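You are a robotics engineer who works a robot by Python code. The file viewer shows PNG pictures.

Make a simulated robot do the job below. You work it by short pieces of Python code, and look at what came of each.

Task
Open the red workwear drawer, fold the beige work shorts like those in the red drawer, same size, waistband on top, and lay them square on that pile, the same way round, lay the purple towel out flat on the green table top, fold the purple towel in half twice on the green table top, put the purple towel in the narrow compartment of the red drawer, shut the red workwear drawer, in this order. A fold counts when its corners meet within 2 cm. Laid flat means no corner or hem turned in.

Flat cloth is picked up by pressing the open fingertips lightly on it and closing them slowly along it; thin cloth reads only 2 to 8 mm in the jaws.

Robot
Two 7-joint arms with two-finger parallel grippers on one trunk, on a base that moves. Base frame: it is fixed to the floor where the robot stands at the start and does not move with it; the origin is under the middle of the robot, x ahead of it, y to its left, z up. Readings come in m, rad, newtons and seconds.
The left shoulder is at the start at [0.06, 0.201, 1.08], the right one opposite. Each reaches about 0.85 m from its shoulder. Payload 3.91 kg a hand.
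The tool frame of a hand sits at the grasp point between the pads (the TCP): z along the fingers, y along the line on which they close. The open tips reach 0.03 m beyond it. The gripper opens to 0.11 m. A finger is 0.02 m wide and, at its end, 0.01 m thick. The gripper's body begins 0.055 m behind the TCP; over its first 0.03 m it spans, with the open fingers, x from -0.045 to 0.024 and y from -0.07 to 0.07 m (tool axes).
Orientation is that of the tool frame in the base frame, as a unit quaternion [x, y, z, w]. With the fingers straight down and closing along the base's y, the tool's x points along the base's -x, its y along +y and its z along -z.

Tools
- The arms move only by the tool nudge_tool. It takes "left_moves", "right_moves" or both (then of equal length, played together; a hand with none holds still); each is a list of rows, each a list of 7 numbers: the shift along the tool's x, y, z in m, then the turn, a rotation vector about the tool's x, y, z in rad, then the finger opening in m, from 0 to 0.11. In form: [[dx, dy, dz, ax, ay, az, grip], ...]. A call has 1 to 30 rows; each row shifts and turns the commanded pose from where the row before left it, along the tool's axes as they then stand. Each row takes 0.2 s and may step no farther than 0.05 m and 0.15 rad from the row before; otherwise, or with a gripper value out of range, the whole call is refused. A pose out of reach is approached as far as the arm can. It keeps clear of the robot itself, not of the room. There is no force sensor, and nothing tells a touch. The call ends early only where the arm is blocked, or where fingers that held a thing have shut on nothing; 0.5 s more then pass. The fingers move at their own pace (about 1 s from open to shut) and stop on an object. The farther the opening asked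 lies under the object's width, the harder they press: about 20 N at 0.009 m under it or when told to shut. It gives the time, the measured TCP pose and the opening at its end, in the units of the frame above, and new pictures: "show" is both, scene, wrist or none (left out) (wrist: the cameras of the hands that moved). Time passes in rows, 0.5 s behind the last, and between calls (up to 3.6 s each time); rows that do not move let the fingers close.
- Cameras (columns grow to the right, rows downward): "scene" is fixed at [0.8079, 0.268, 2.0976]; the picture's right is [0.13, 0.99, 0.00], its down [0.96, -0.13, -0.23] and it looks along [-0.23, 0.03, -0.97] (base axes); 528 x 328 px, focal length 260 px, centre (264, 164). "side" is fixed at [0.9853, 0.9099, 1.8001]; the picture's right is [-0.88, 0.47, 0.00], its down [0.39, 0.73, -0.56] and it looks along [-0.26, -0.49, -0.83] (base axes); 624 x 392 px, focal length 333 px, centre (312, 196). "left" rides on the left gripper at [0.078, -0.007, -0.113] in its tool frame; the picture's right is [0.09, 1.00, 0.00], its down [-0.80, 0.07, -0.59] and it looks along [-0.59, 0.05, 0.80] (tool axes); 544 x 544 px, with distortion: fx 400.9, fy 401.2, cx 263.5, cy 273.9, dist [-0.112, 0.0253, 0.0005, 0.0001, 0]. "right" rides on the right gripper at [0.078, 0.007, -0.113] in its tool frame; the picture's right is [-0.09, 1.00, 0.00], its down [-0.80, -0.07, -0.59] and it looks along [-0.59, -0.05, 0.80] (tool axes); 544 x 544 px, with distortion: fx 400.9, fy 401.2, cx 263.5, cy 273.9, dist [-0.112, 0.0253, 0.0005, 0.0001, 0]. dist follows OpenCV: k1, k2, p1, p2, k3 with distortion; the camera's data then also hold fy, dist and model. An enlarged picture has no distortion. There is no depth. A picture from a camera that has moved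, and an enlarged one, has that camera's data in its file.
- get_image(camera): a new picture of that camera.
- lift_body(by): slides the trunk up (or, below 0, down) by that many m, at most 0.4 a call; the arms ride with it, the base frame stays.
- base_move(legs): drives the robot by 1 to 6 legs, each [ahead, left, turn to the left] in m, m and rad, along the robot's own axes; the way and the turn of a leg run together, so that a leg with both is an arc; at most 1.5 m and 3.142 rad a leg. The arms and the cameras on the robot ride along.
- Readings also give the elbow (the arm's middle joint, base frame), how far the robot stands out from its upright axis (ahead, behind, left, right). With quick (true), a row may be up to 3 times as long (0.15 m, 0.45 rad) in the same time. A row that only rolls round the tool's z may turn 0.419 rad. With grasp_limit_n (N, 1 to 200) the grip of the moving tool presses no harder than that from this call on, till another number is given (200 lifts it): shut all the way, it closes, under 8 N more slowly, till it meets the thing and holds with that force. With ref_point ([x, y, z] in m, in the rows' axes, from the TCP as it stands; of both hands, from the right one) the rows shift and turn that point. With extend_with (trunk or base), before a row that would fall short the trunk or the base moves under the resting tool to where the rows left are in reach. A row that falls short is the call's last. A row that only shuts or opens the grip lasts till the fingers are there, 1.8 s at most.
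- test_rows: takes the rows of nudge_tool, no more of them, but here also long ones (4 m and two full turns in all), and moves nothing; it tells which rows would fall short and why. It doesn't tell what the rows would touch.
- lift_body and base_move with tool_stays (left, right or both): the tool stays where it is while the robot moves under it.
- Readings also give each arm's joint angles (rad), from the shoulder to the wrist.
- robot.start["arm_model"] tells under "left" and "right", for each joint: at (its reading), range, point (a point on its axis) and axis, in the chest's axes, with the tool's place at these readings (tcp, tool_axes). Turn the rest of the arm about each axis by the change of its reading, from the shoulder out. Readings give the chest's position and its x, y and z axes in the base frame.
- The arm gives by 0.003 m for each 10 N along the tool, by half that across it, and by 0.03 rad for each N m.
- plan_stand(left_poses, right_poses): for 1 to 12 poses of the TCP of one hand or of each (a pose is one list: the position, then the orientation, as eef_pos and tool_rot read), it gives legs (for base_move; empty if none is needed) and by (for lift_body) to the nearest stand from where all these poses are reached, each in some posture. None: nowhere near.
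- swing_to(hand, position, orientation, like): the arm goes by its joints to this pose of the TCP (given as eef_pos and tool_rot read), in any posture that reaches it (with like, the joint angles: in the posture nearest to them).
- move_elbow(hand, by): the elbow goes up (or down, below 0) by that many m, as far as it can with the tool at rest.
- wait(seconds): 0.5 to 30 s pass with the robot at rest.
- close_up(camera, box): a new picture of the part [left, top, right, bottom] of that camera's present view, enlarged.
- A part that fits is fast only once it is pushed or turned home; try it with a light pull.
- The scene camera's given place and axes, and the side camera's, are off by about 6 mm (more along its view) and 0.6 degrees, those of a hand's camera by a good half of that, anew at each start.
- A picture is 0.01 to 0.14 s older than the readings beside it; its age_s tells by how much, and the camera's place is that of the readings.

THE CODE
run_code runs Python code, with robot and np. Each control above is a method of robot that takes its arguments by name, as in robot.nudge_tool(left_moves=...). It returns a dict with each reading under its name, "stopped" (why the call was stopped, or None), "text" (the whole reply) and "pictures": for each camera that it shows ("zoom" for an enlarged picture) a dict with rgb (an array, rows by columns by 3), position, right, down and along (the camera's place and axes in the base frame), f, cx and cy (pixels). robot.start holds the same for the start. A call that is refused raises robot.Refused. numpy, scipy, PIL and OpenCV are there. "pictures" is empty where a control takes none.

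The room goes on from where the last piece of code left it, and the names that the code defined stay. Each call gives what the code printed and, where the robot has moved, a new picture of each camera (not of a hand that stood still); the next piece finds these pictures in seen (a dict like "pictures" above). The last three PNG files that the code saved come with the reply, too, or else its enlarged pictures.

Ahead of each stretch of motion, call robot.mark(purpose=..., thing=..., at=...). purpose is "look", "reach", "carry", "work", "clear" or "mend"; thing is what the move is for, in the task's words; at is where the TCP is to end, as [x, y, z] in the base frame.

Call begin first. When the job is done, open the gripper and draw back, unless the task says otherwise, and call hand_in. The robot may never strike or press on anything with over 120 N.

Request:
begin()

```text
The code runs in /workdir/runs/start0.
time: 0.0
left_eef_pos: [0.4307, 0.2443, 1.1456]
left_tool_rot: [0.0, 1.0, 0.0, 0.0]
left_gripper_width: 0.1101
left_joint angles: [-0.138, 0.199, 0.005, 1.573, -0.351, 1.431, 0.202]
left_elbow: [0.126, 0.306, 1.395]
right_eef_pos: [0.4331, -0.1039, 1.1123]
right_tool_rot: [0.0, 1.0, 0.0, 0.0]
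right_gripper_width: 0.1101
right_joint angles: [-0.641, 0.384, -0.271, 1.607, -0.232, 1.302, 0.459]
right_elbow: [0.161, -0.2379, 1.401]
trunk travel left (down, up): [-0.524, 0.066]
robot x, y, heading: [0.0014, 0.0017, 0.001]
stands out: [0.48, 0.29, 0.37, 0.3]
chest position: [0.0017, 0.0004, 1.08]
chest axes: [[1.0, 0.0, -0.0016], [0.0, 1.0, -0.0004], [0.0016, 0.0004, 1.0]]
at 0 s; pictures: scene, right, left, side
```

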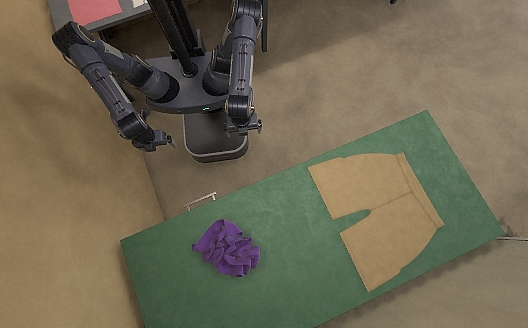

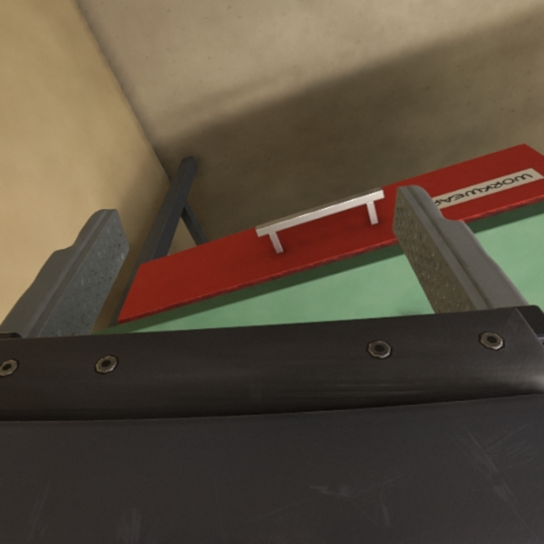

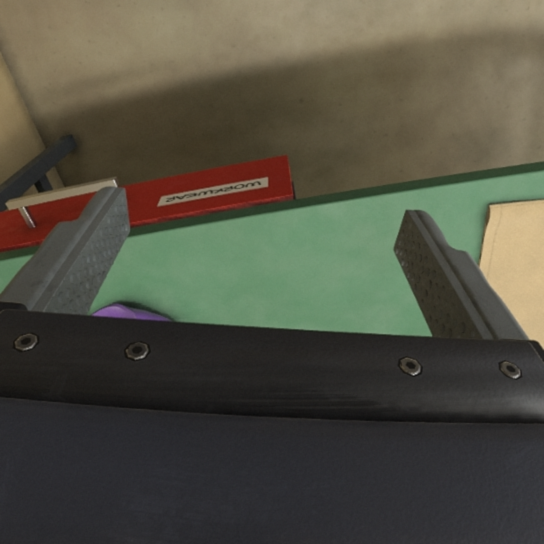

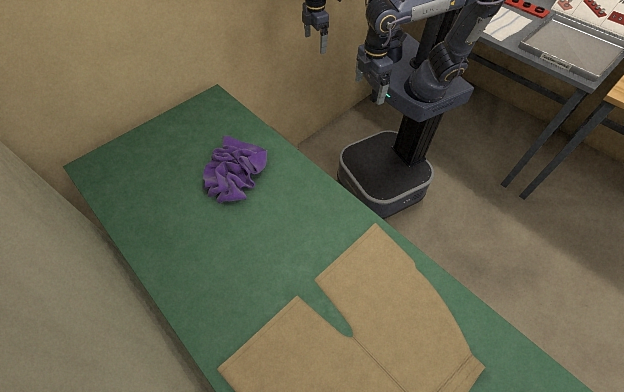

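```python
import json
s=robot.start
print(s.keys())
for k,v in s.items():
    if k not in('pictures','text'): print(k,v)
for c,p in s['pictures'].items():
    print(c,{k:(v if k!='rgb' else v.shape) for k,v in p.items()})
from PIL import Image
Image.fromarray(s['pictures']['scene']['rgb']).resize((1584,984),Image.LANCZOS).save('a.png')
Image.fromarray(s['pictures']['side']['rgb']).resize((1560,980),Image.LANCZOS).save('b.png')
```

```text
dict_keys(['stopped', 'text', 'time', 'left_eef_pos', 'left_tool_rot', 'left_gripper_width', 'left_joint angles', 'left_elbow', 'right_eef_pos', 'right_tool_rot', 'right_gripper_width', 'right_joint angles', 'right_elbow', 'trunk travel left (down, up)', 'robot x, y, heading', 'stands out', 'chest position', 'chest axes', 'pictures', 'arm_model'])
stopped None
time 0.0
left_eef_pos [0.4307, 0.2443, 1.1456]
left_tool_rot [0.0, 1.0, 0.0, 0.0]
left_gripper_width 0.1101
left_joint angles [-0.138, 0.199, 0.005, 1.573, -0.351, 1.431, 0.202]
left_elbow [0.126, 0.306, 1.395]
right_eef_pos [0.4331, -0.1039, 1.1123]
right_tool_rot [0.0, 1.0, 0.0, 0.0]
right_gripper_width 0.1101
right_joint angles [-0.641, 0.384, -0.271, 1.607, -0.232, 1.302, 0.459]
right_elbow [0.161, -0.2379, 1.401]
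trunk travel left (down, up) [-0.524, 0.066]
robot x, y, heading [0.0014, 0.0017, 0.001]
stands out [0.48, 0.29, 0.37, 0.3]
chest position [0.0017, 0.0004, 1.08]
chest axes [[1.0, 0.0, -0.0016], [0.0, 1.0, -0.0004], [0.0016, 0.0004, 1.0]]
arm_model {'left': {'at': [-0.13875, 0.19844, 0.00541, 1.57184, -0.35099, 1.43152, 0.20298], 'range': [[-2.25147, 2.25147], [-1.46608, 2.05949], [-2.56563, 2.56563], [0.03491, 2.6529], [-2.86234, 2.86234], [-2.00713, 2.00713], [-3.00197, 3.00197]], 'point': [[0.0585, 0.1459, -0.1508], [0.0583, 0.201, 0.0004], [0.0779, 0.2325, 0.0948], [0.1238, 0.3059, 0.315], [0.2207, 0.2859, 0.3014], [0.4265, 0.2434, 0.2724], [0.4267, 0.2435, 0.2024]], 'axis': [[-0.0015, 0.3426, 0.9395], [0.1388, 0.9305, -0.3391], [-0.1938, -0.3102, -0.9307], [0.144, 0.9294, -0.3398], [-0.9702, 0.2001, 0.1364], [0.2022, 0.9794, 0.0009], [-0.0025, -0.0004, 1.0]], 'slides': [False, False, False, False, False, False, False], 'tcp': [0.427, 0.2435, 0.0674], 'tool_axes': [[-1.0, 0.0006, -0.0025], [0.0006, 1.0, 0.0004], [0.0025, 0.0004, -1.0]]}, 'right': {'at': [-0.64001, 0.38327, -0.27, 1.60815, -0.23195, 1.30219, 0.4592], 'range': [[-2.25147, 2.25147], [-1.46608, 2.05949], [-2.56563, 2.56563], [0.03491, 2.6529], [-2.86234, 2.86234], [-2.00713, 2.00713], [-3.00197, 3.00197]], 'point': [[0.0585, -0.1466, -0.1509], [0.0583, -0.2018, 0.0002], [0.0885, -0.2128, 0.0964], [0.1591, -0.2385, 0.3208], [0.2455, -0.1958, 0.2945], [0.429, -0.105, 0.2388], [0.4292, -0.1049, 0.1688]], 'axis': [[0.0015, 0.3432, -0.9393], [-0.5976, 0.7534, 0.2744], [0.2984, -0.1086, 0.9482], [-0.3774, 0.8991, 0.2217], [0.8649, 0.4278, -0.2626], [-0.4434, 0.8963, 0.0], [0.0026, 0.0013, -1.0]], 'slides': [False, False, False, False, False, False, False], 'tcp': [0.4295, -0.1047, 0.0338], 'tool_axes': [[-1.0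, -0.0002, -0.0026], [-0.0002, 1.0, 0.0013], [0.0026, 0.0013, -1.0]]}}
scene {'position': array([0.8079, 0.268 , 2.0976]), 'right': array([0.1297, 0.9916, 0.    ]), 'down': array([ 0.964 , -0.1261, -0.2341]), 'along': array([-0.2321,  0.0304, -0.9722]), 'f': 260.0, 'cx': 264.0, 'cy': 164.0, 'age_s': 0.08, 'rgb': (328, 528, 3)}
right {'position': array([ 0.3552, -0.097 ,  1.2253]), 'right': array([0.0881, 0.9961, 0.0018]), 'down': array([ 0.8009, -0.0718,  0.5946]), 'along': array([ 0.5925, -0.0509, -0.804 ]), 'f': 400.9, 'cx': 263.5, 'cy': 273.9, 'fy': 401.2, 'dist': array([-1.12e-01,  2.53e-02,  5.00e-04,  1.00e-04,  0.00e+00]), 'model': 'radial', 'age_s': 0.034, 'rgb': (544, 544, 3)}
left {'position': array([0.3516, 0.2376, 1.2575]), 'right': array([-8.710e-02,  9.962e-01,  8.000e-04]), 'down': array([0.801 , 0.0695, 0.5946]), 'along': array([ 0.5924,  0.0524, -0.8039]), 'f': 400.9, 'cx': 263.5, 'cy': 273.9, 'fy': 401.2, 'dist': array([-1.12e-01,  2.53e-02,  5.00e-04,  1.00e-04,  0.00e+00]), 'model': 'radial', 'age_s': 0.02, 'rgb': (544, 544, 3)}
side {'position': array([0.9853, 0.9099, 1.8001]), 'right': array([-0.8839,  0.4678,  0.    ]), 'down': array([ 0.3883,  0.7337, -0.5576]), 'along': array([-0.2608, -0.4929, -0.8301]), 'f': 333.1, 'cx': 312.0, 'cy': 196.0, 'age_s': 0.054, 'rgb': (392, 624, 3)}
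at 0 s; pictures: a.png, b.png
```

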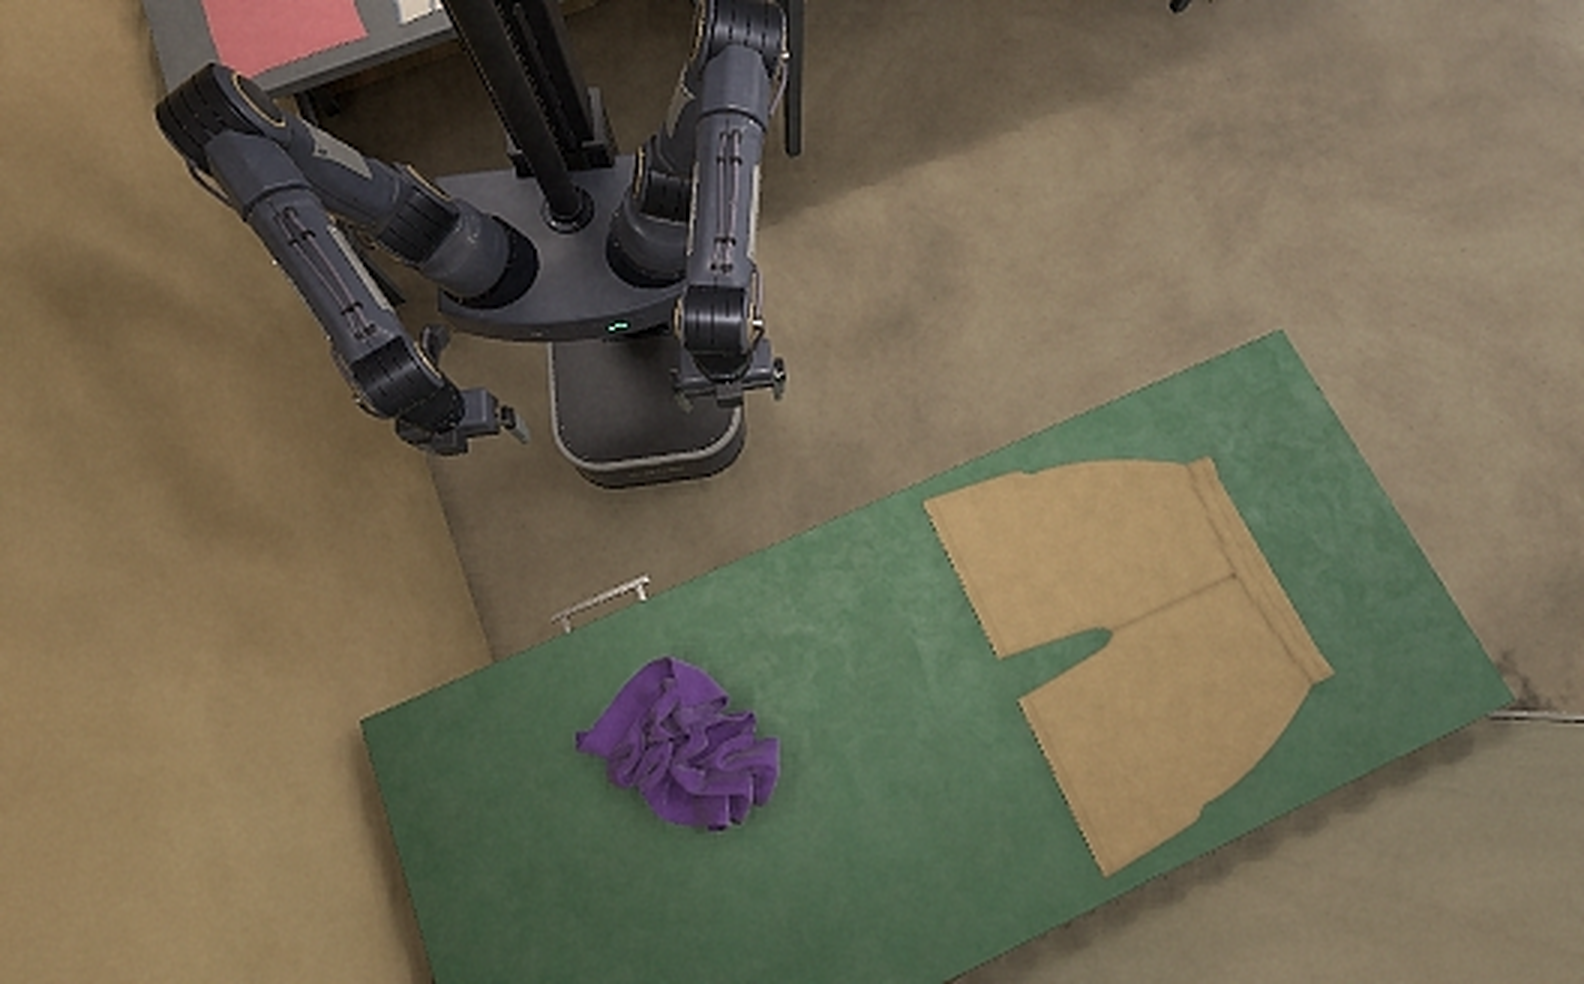

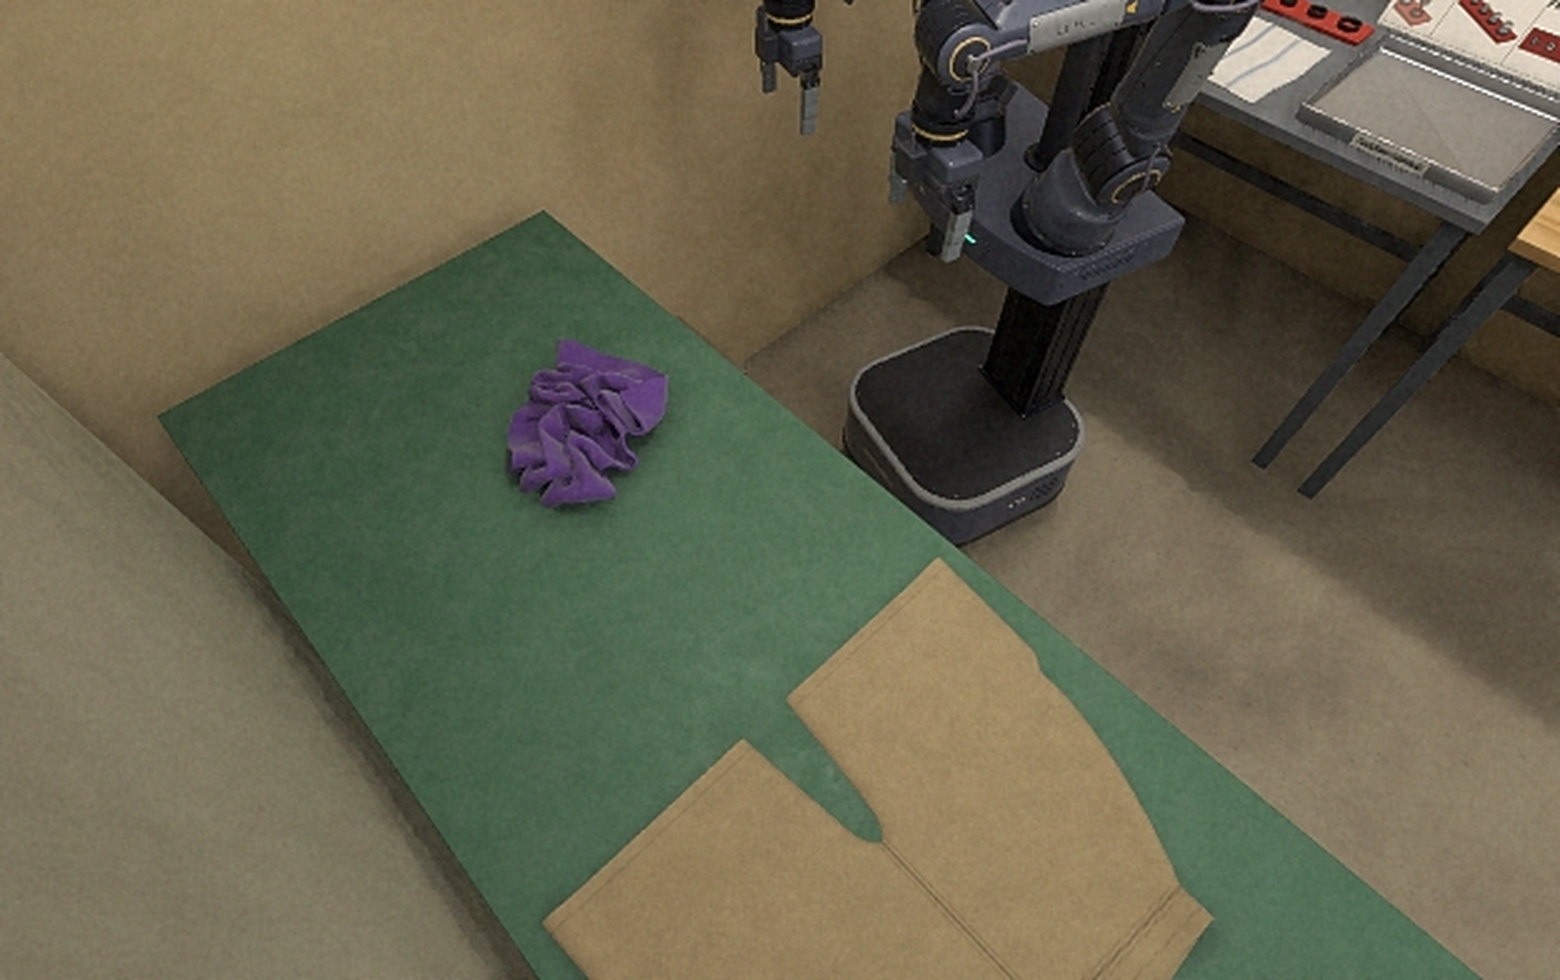

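```python
import cv2
from scipy.spatial.transform import Rotation as Rot
from PIL import ImageDraw
np.set_printoptions(precision=4,suppress=True,linewidth=150)
def ray(p,u,v):
    fx=p['f']; fy=p.get('fy',fx)
    if p.get('dist') is not None:
        K=np.array([[fx,0,p['cx']],[0,fy,p['cy']],[0,0,1.]])
        x,y=cv2.undistortPoints(np.array([[[u,v]]],float),K,np.array(p['dist'],float)).ravel()
    else:
        x=(u-p['cx'])/fx; y=(v-p['cy'])/fy
    d=np.array(p['along'])+x*np.array(p['right'])+y*np.array(p['down'])
    return np.array(p['position'],float),d/np.linalg.norm(d)
def onz(p,u,v,z):
    o,d=ray(p,u,v); return o+d*(z-o[2])/d[2]
def tri(*obs):
    A=np.zeros((3,3));b=np.zeros(3);L=[]
    for p,u,v in obs:
        o,d=ray(p,u,v);M=np.eye(3)-np.outer(d,d);A+=M;b+=M@o;L.append((o,M))
    x=np.linalg.solve(A,b)
    return x,[round(float(np.linalg.norm(M@(x-o))),4) for o,M in L]
def proj(p,X):
    d=np.array(X,float)-np.array(p['position'])
    z=d@np.array(p['along']);x=d@np.array(p['right'])/z;y=d@np.array(p['down'])/z
    if p.get('dist') is not None:
        k1,k2,p1,p2,k3=p['dist'];r2=x*x+y*y;k=1+k1*r2+k2*r2*r2+k3*r2**3
        x,y=x*k+2*p1*x*y+p2*(r2+2*x*x),y*k+p1*(r2+2*y*y)+2*p2*x*y
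    return np.array([p['cx']+p['f']*x,p['cy']+p.get('fy',p['f'])*y])
P0=s['pictures']; sc=P0['scene']; sd=P0['side']
def S(u,v): return (sc,(u+.5)/3-.5,(v+.5)/3-.5)
def D(u,v): return (sd,(u+.5)/2.5-.5,(v+.5)/2.5-.5)
for n,a,b in [('table near right',(361,721),(544,210)),('hem near out',(924,502),(940,558)),('hem near in',(1001,659),(787,699)),('hem far in',(1018,700),(744,740)),('hem far out',(1107,877),(543,922)),('waist near',(1212,457),(1214,918)),('crotch',(1112,634),(879,840)),('towel corner',(576,745),(560,340))]:
    print(n,*tri(S(*a),D(*b)))
z=robot.close_up(camera='scene',box=[170,170,250,230]); print({k:v for k,v in z['pictures']['zoom'].items() if k!='rgb'}, z['pictures']['zoom']['rgb'].shape, z['text'])
Z1=z['pictures']['zoom']
```

```text
table near right [ 0.7774 -0.4059  0.8336] [0.0037, 0.0037]
hem near out [0.5443 0.5249 0.8238] [0.0035, 0.0035]
hem near in [0.8158 0.602  0.8258] [0.0017, 0.0017]
hem far in [0.8824 0.6192 0.8154] [0.0014, 0.0014]
hem far out [1.1519 0.6963 0.8301] [0.0005, 0.0005]
waist near [0.5335 1.0195 0.8295] [0.0016, 0.0016]
crotch [0.8003 0.7895 0.8186] [0.0016, 0.0016]
towel corner [ 0.859  -0.0745  0.8429] [0.0008, 0.0008]
{'position': array([0.8079, 0.268 , 2.0976]), 'right': array([0.1297, 0.9916, 0.    ]), 'down': array([ 0.964 , -0.1261, -0.2341]), 'along': array([-0.2321,  0.0304, -0.9722]), 'f': 1421.5, 'cx': 559.2, 'cy': -32.8, 'age_s': 0.08} (328, 528, 3) 5.47 times; it has an f, cx and cy of its own
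at 0 s; pictures: 002_zoom.png
```

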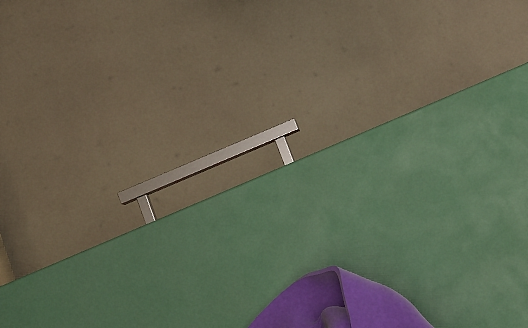

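```python
def zoom(cam,box):
    return robot.close_up(camera=cam,box=[int(round(b)) for b in box])['pictures']['zoom']
def save(p,name,k=1):
    im=Image.fromarray(p['rgb'] if isinstance(p,dict) else p)
    if k!=1: im=im.resize((int(im.width*k),int(im.height*k)),Image.LANCZOS)
    im.save(name)
ZR=zoom('right',[240,130,400,290]); ZL=zoom('left',[0,120,160,280])
save(ZR,'a.png',2);save(ZL,'b.png',2);save(Z1,'c.png',2)
for p in (ZR,ZL): print({k:v for k,v in p.items() if k!='rgb'},p['rgb'].shape)
```

```text
{'position': array([ 0.3552, -0.097 ,  1.2253]), 'right': array([0.0881, 0.9961, 0.0018]), 'down': array([ 0.8009, -0.0718,  0.5946]), 'along': array([ 0.5925, -0.0509, -0.804 ]), 'f': 1328.1, 'cx': 78.9, 'cy': 489.9, 'age_s': 0.034} (544, 544, 3)
{'position': array([0.3516, 0.2376, 1.2575]), 'right': array([-0.0871,  0.9962,  0.0008]), 'down': array([0.801 , 0.0695, 0.5946]), 'along': array([ 0.5924,  0.0524, -0.8039]), 'f': 1231.4, 'cx': 864.1, 'cy': 514.8, 'age_s': 0.02} (544, 544, 3)
at 0 s; pictures: a.png, b.png, c.png
```

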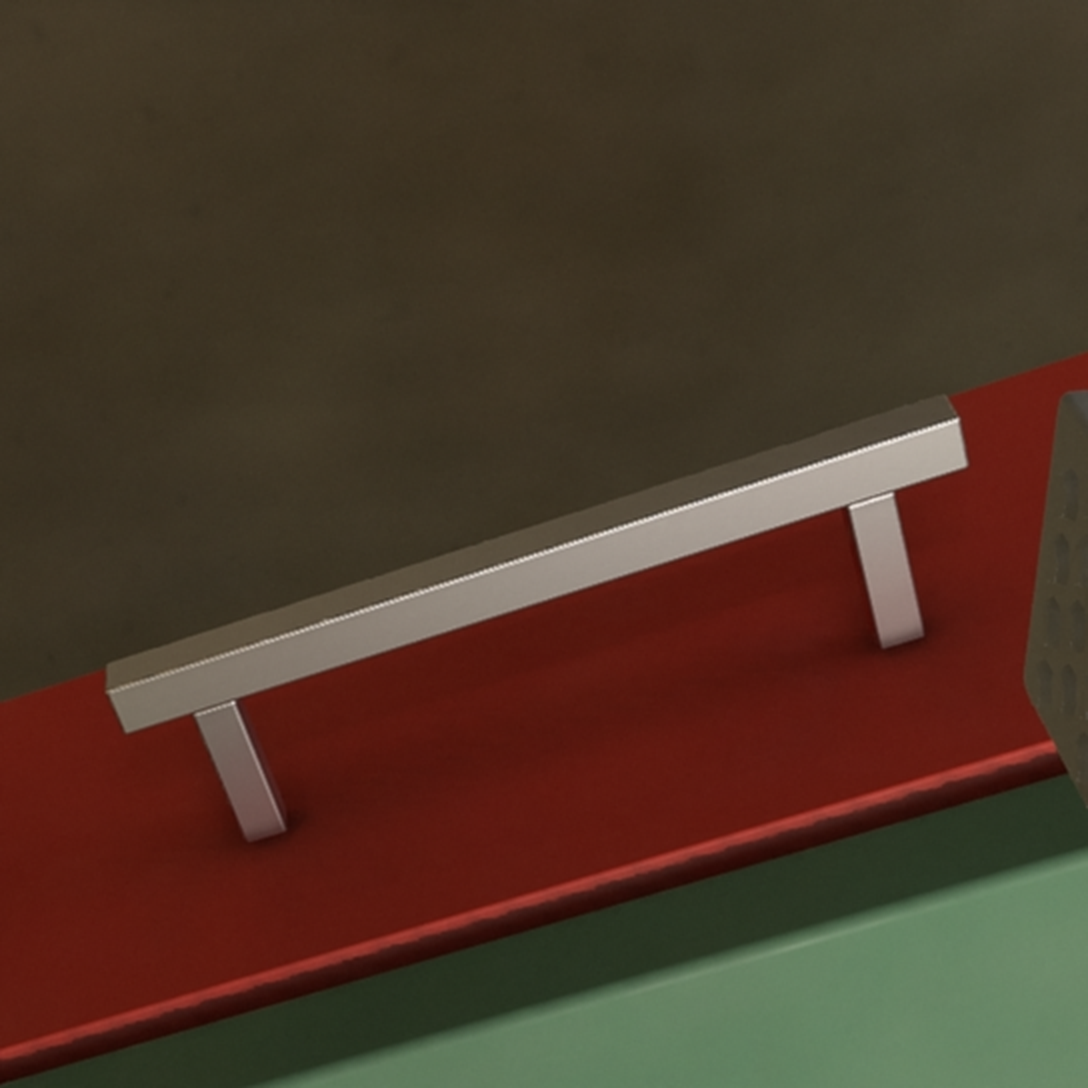

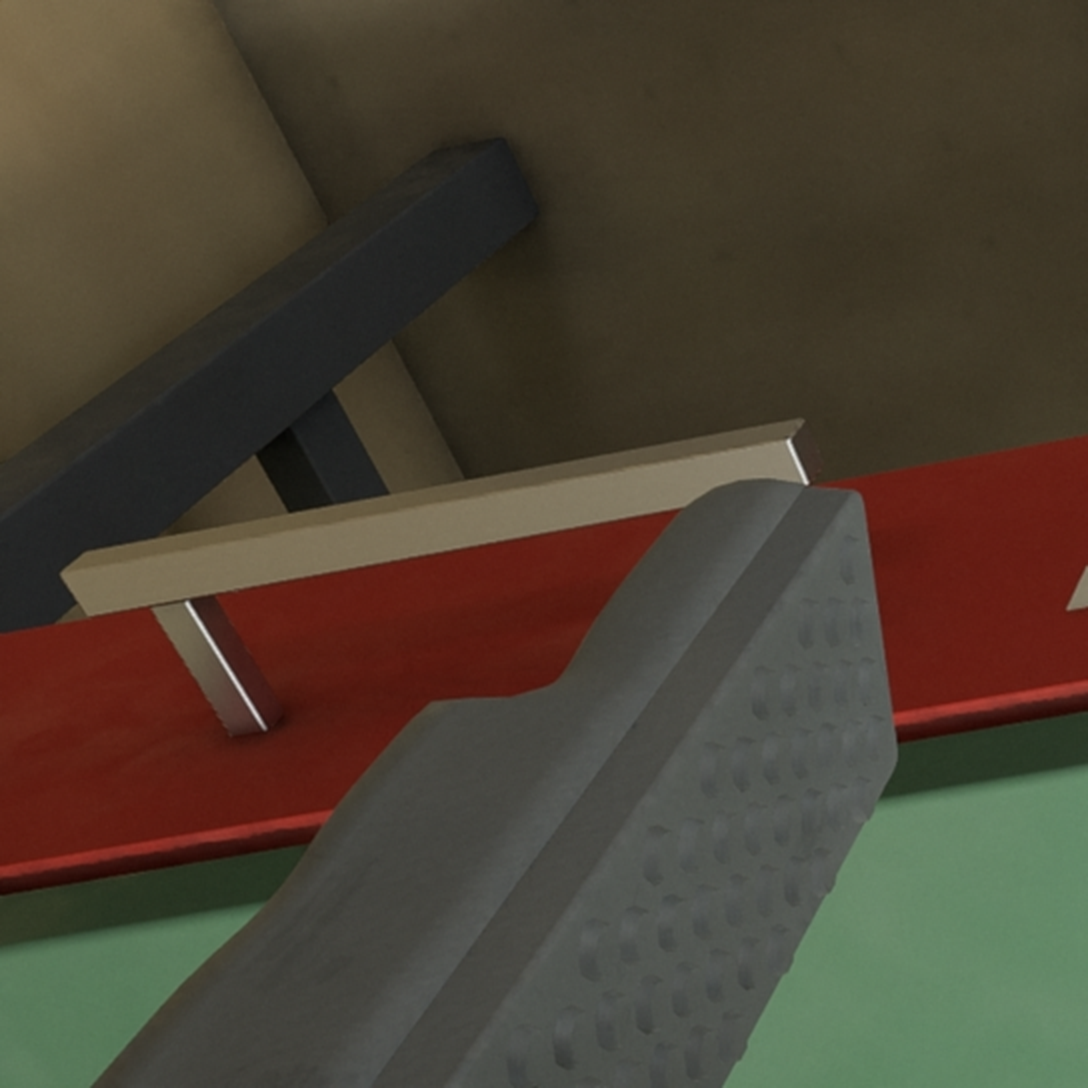

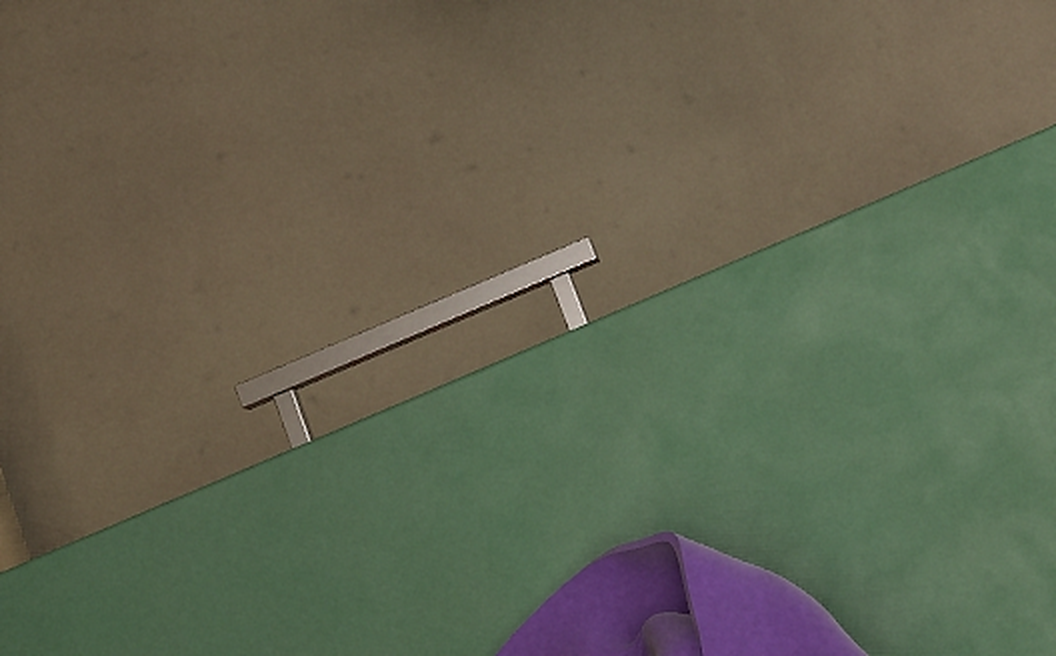

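```python
def K(p,u,v,k=2): return (p,(u+.5)/k-.5,(v+.5)/k-.5)
for n,a,b,c in [('R end top front',(110,691),(61,573),(234,387)),('L end top front',(959,418),(790,438),(587,236)),('R end top back',(126,733),(86,616),(243,405)),('R post base, left top',(286,830),(267,729),None)]:
    print(n,*tri(K(ZR,*a),K(ZL,*b)))
    if c: print('   3',*tri(K(ZR,*a),K(ZL,*b),K(Z1,*c)))
# table edge from hand cams: planes intersect
def plane(p,a,b):
    o,d1=ray(*K(p,*a));_,d2=ray(*K(p,*b));n=np.cross(d1,d2);return o,n/np.linalg.norm(n)
for zt in (0.81,0.82,0.83):
    print(zt,onz(*K(ZR,300,1085),zt),onz(*K(ZR,1085,850),zt),onz(*K(ZL,0,950),zt),onz(*K(ZL,1085,760),zt),onz(*K(Z1,0,573),zt),onz(*K(Z1,1055,125),zt))
```

```text
R end top front [ 0.6447 -0.1322  0.7251] [0.0004, 0.0004]
   3 [ 0.6457 -0.1345  0.7239] [0.0022, 0.0014, 0.0033]
L end top front [0.5951 0.0448 0.7271] [0.0009, 0.0009]
   3 [0.5952 0.0419 0.7281] [0.0025, 0.0033, 0.0054]
R end top back [ 0.6557 -0.1298  0.725 ] [0.0003, 0.0003]
   3 [ 0.6554 -0.131   0.7257] [0.0013, 0.0015, 0.0026]
R post base, left top [ 0.6853 -0.0963  0.7228] [0.0006, 0.0006]
0.81 [ 0.6898 -0.0973  0.81  ] [0.6465 0.0527 0.81  ] [ 0.6925 -0.115   0.81  ] [0.623  0.1266 0.81  ] [ 0.724  -0.2197  0.81  ] [0.5856 0.2676 0.81  ]
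0.82 [ 0.6817 -0.0973  0.82  ] [0.6395 0.0491 0.82  ] [ 0.6848 -0.1071  0.82  ] [0.617  0.1291 0.82  ] [ 0.7246 -0.2159  0.82  ] [0.5873 0.2676 0.82  ]
0.83 [ 0.6737 -0.0973  0.83  ] [0.6325 0.0455 0.83  ] [ 0.6772 -0.0993  0.83  ] [0.6109 0.1316 0.83  ] [ 0.7253 -0.2122  0.83  ] [0.589  0.2676 0.83  ]
at 0 s; pictures: none, as the robot has not moved
```

```python
A=zoom('left',[440,160,544,264]);B=zoom('scene',[290,150,378,205]);C=zoom('side',[340,195,444,260])
save(A,'a.png',2);save(B,'b.png',2);save(C,'c.png',2)
```

```text
at 0 s; pictures: a.png, b.png, c.png
```

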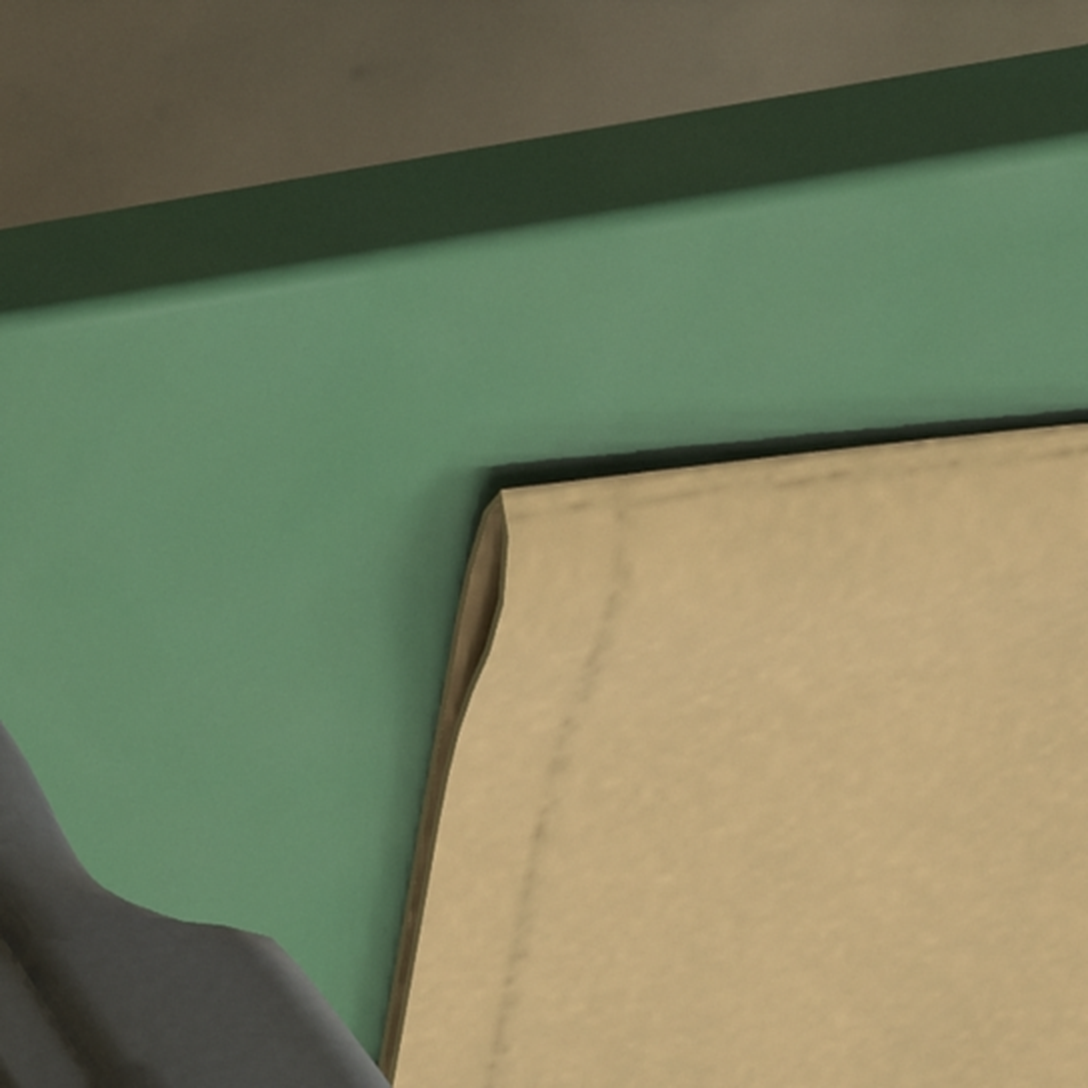

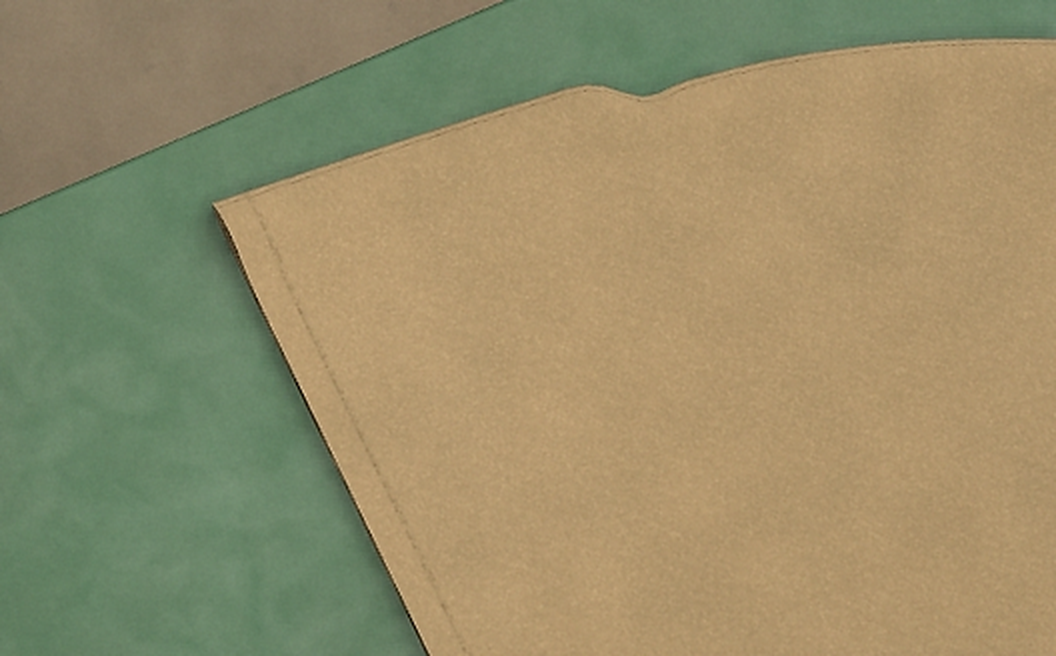

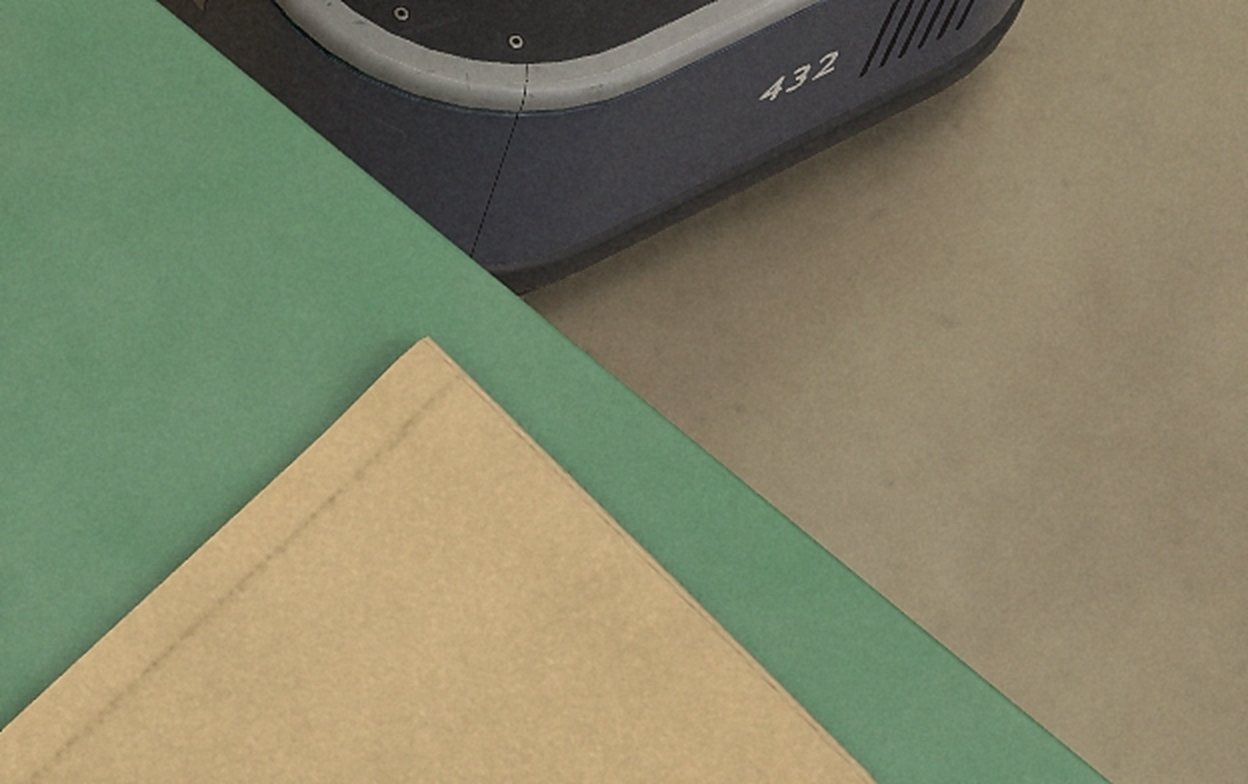

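```python
print(tri(K(A,502,490),K(B,214,203),K(C,427,337)), tri(K(A,502,490),K(B,214,203)),tri(K(A,502,490),K(C,427,337)),tri(K(B,214,203),K(C,427,337)))
TH=np.radians(15.85)
RT=Rot.from_euler('z',TH).as_matrix()   # table-aligned frame -> base
def T(X): return np.array(X,float)@RT      # base->table frame
def Bs(X): return np.array(X,float)@RT.T   # table->base
def projN(p,X):
    d=np.asarray(X,float)-np.array(p['position'])
    z=d@np.array(p['along']);x=d@np.array(p['right'])/z;y=d@np.array(p['down'])/z
    if p.get('dist') is not None:
        k1,k2,p1,p2,k3=p['dist'];r2=x*x+y*y;k=1+k1*r2+k2*r2*r2+k3*r2**3
        x,y=x*k+2*p1*x*y+p2*(r2+2*x*x),y*k+p1*(r2+2*y*y)+2*p2*x*y
    return p['cx']+p['f']*x,p['cy']+p.get('fy',p['f'])*y,z
SZ={'scene':(528,328),'side':(624,392),'left':(544,544),'right':(544,544)}
def ortho(cam,u0,u1,v0,v1,z,res=0.001,mag=4,pics=None,grid=0.05,name=None):
    # picture: columns = -v (left is left), rows = -u (far is up)
    us=np.arange(u1,u0,-res);vs=np.arange(v1,v0,-res)
    U,V=np.meshgrid(us,vs,indexing='ij');X=Bs(np.stack([U,V,np.full_like(U,z)],-1))
    if pics is None:
        W,H=SZ[cam];base=P0[cam] if cam in('scene','side') else robot.get_image(camera=cam)['pictures'][cam]
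        px,py,_=projN(base,X);x0,x1,y0,y1=max(0,px.min()),min(W,px.max()),max(0,py.min()),min(H,py.max())
        w,h=W/mag,H/mag;nx=max(1,int(np.ceil((x1-x0)/(w-4))));ny=max(1,int(np.ceil((y1-y0)/(h-4))))
        pics=[]
        for i in range(nx):
            for j in range(ny):
                a=min(max(0,x0-2+i*(w-4)),W-w);b=min(max(0,y0-2+j*(h-4)),H-h)
                m=(px>=a)&(px<=a+w)&(py>=b)&(py<=b+h)
                if m.any(): pics.append(zoom(cam,[a,b,a+w,b+h]))
    out=np.zeros(U.shape+(3,),np.uint8)
    for p in pics:
        px,py,zz=projN(p,X);h,w=p['rgb'].shape[:2]
        m=(px>=0)&(px<=w-1)&(py>=0)&(py<=h-1)&(zz>0)
        r=cv2.remap(np.ascontiguousarray(p['rgb']),px.astype(np.float32),py.astype(np.float32),cv2.INTER_CUBIC)
        out[m]=r[m]
    o=dict(rgb=out,u1=u1,v1=v1,res=res,z=z,pics=pics)
    if name: drawgrid(o,name,grid)
    return o
def drawgrid(o,name,grid=0.05,pts=()):
    im=Image.fromarray(o['rgb']).convert('RGBA');ov=Image.new('RGBA',im.size,(0,0,0,0));d=ImageDraw.Draw(ov)
    H,W=o['rgb'].shape[:2];res=o['res']
    if grid:
        for u in np.arange(np.floor(o['u1']/grid)*grid,o['u1']-H*res,-grid):
            y=(o['u1']-u)/res;d.line([0,y,W,y],fill=(255,255,255,50));d.text((2,y),'%.2f'%u,fill=(255,255,0,255))
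        for v in np.arange(np.floor(o['v1']/grid)*grid,o['v1']-W*res,-grid):
            x=(o['v1']-v)/res;d.line([x,0,x,H],fill=(255,255,255,50));d.text((x+2,2),'%.2f'%v,fill=(255,255,0,255))
    for q in pts:
        x=(o['v1']-q[1])/res;y=(o['u1']-q[0])/res;d.ellipse([x-3,y-3,x+3,y+3],outline=(255,0,0,255))
    Image.alpha_composite(im,ov).convert('RGB').save(name)
O1=ortho('scene',0.5,1.45,-0.7,1.25,0.825,res=0.00125,name='a.png',grid=0.1)
O2=ortho('side',0.5,1.45,-0.7,1.25,0.825,res=0.00125,name='b.png',grid=0.1)
print(robot.get_image(camera='scene')['text'])
```

```text
(array([0.5433, 0.5273, 0.827 ]), [0.0063, 0.0065, 0.0007]) (array([0.5437, 0.5282, 0.825 ]), [0.0063, 0.0063]) (array([0.5412, 0.5294, 0.8291]), [0.003, 0.003]) (array([0.5444, 0.5247, 0.8237]), [0.0033, 0.0033])
taken
at 0 s; pictures: a.png, b.png
```

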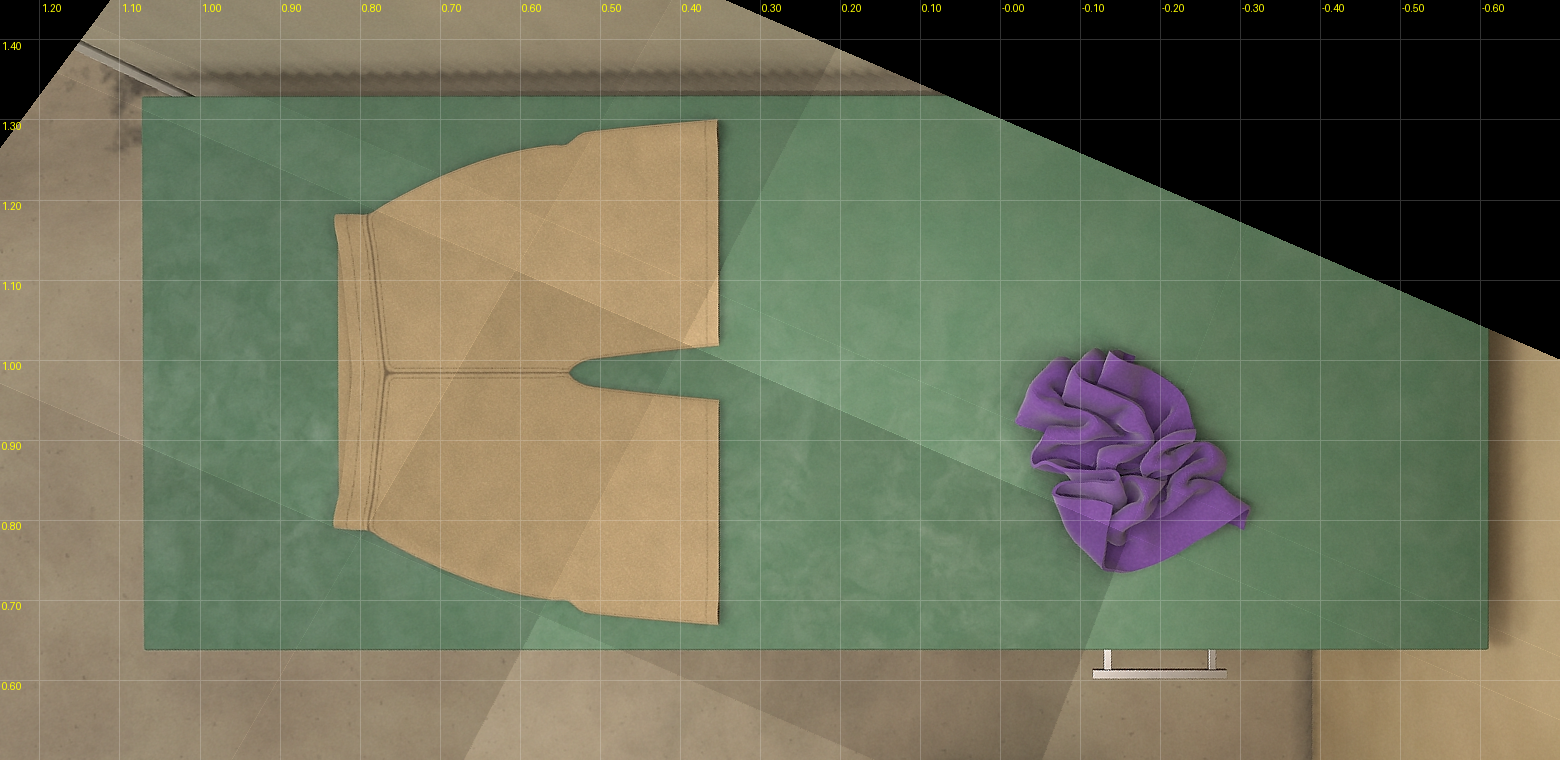

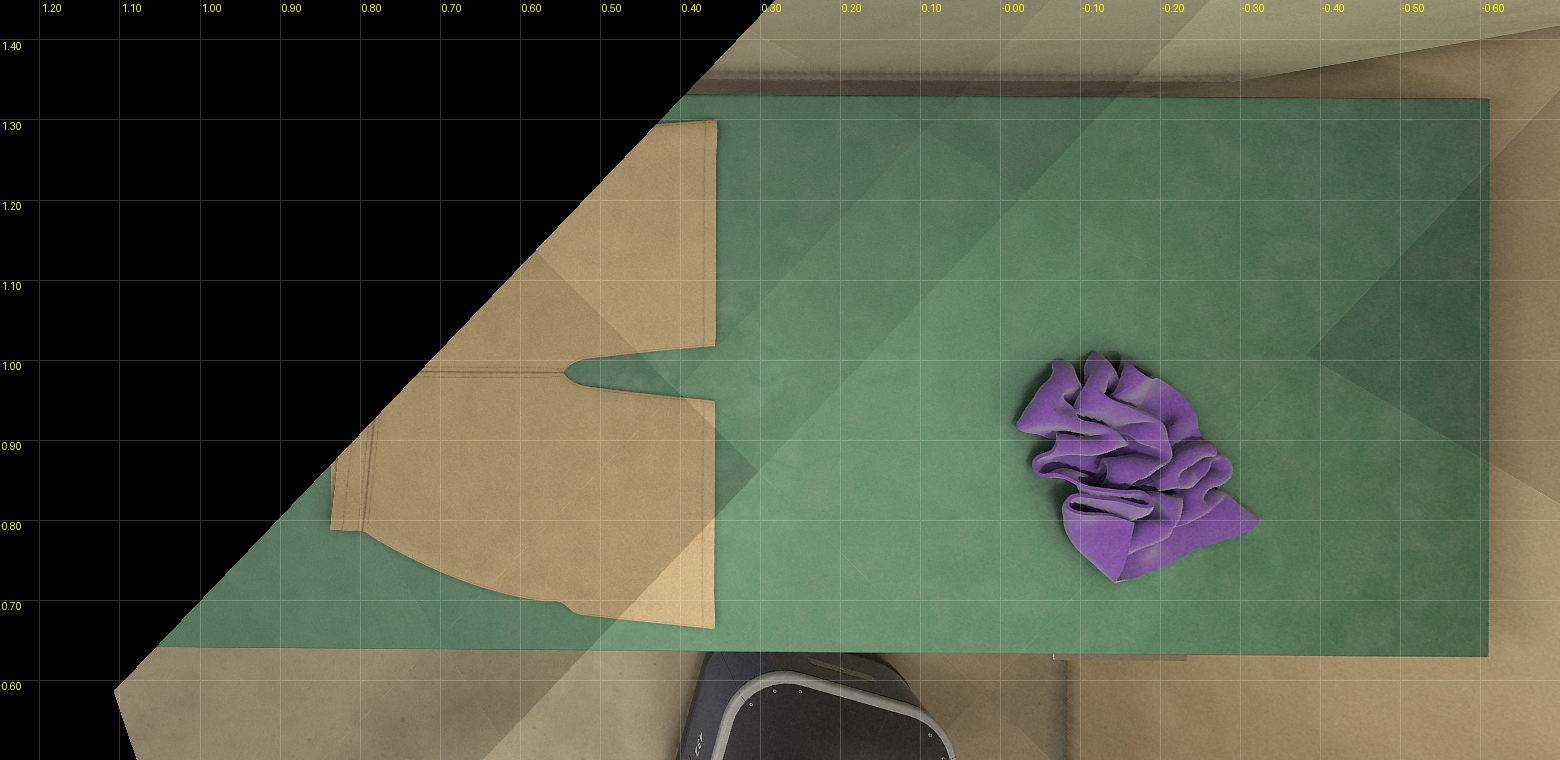

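```python
R0=P0['right'];L0=P0['left']
def onu(p,x,y,u):
    o,d=ray(p,x,y);o=T(o);d=T(d);return o+d*(u-o[0])/d[0]
print('handle',T([0.6447,-0.1322,0.7251]),T([0.5951,0.0448,0.7271]),T([0.6557,-0.1298,0.725]),T([0.6853,-0.0963,0.7228]))
print('front R cam',[onu(R0,*q,0.633) for q in[(139,265),(117,323),(525,144)]])
print('front L cam',[onu(L0,*q,0.633) for q in[(287,155),(294,198)]])
print('bar lower',onu(*K(ZR,107,665),0.584),onu(*K(ZR,947,395),0.584))
print('bench legs',T(onz(*D(1262,467),0)),T(onz(*D(1308,496),0)),T(onz(*S(793,155),0)))
for zz in(0.75,0.85,0.9): print('bench corner',zz,T(onz(*D(1478,228),zz)),T(onz(*D(1200,95),zz)),T(onz(*S(280,92),zz)),T(onz(*S(450,30),zz)))
print('wall',T(onz(*S(495,660),0)),T(onz(*S(430,470),0)),T(onz(*D(750,360),0)),T(onz(*D(925,238),0)))
print('led',tri(S(618,327),D(970,240)))
print('base', [onz(*S(*q),0.25) for q in[(552,400),(600,470),(700,455),(740,400)]],[onz(*D(*q),0.25) for q in[(850,390),(940,503),(1080,440),(970,328)]])
A=zoom('side',[320,10,520,230]);B=zoom('scene',[120,0,300,180]);save(A,'a.png',2);save(B,'b.png',2)
```

```text
handle [ 0.5841 -0.3033  0.7251] [ 0.5847 -0.1194  0.7271] [ 0.5953 -0.3039  0.725 ] [ 0.6329 -0.2798  0.7228]
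front R cam [array([ 0.633 , -0.5606,  0.6168]), array([ 0.633 , -0.5554,  0.776 ]), array([0.633 , 0.1218, 0.6377])]
front L cam [array([0.633 , 0.1276, 0.6284]), array([0.633 , 0.1287, 0.7875])]
bar lower [ 0.584  -0.3041  0.7143] [ 0.584  -0.1199  0.7195]
bench legs [-0.6153  0.561   0.    ] [-0.6161  0.6896  0.    ] [-0.5996  0.6618  0.    ]
bench corner 0.75 [-0.6843  0.5849  0.75  ] [-0.7028 -0.0253  0.75  ] [-0.6275 -0.4591  0.75  ] [-0.6358 -0.097   0.75  ]
bench corner 0.85 [-0.5052  0.587   0.85  ] [-0.5219  0.0348  0.85  ] [-0.5178 -0.4223  0.85  ] [-0.5256 -0.0871  0.85  ]
bench corner 0.9 [-0.4157  0.588   0.9   ] [-0.4315  0.0649  0.9   ] [-0.463  -0.4039  0.9   ] [-0.4704 -0.0821  0.9   ]
wall [ 0.4914 -0.6617  0.    ] [-0.074  -0.6657  0.    ] [ 0.108  -0.6608  0.    ] [-0.6691 -0.6609  0.    ]
led (array([0.1758, 0.0497, 0.8633]), [0.0079, 0.0079])
base [array([ 0.0505, -0.2426,  0.25  ]), array([ 0.2478, -0.1363,  0.25  ]), array([0.2415, 0.1109, 0.25  ]), array([0.1116, 0.2251, 0.25  ])] [array([ 0.2103, -0.1933,  0.25  ]), array([0.2011, 0.1839, 0.25  ]), array([-0.187 ,  0.1904,  0.25  ]), array([-0.1702, -0.2293,  0.25  ])]
at 0 s; pictures: a.png, b.png
```

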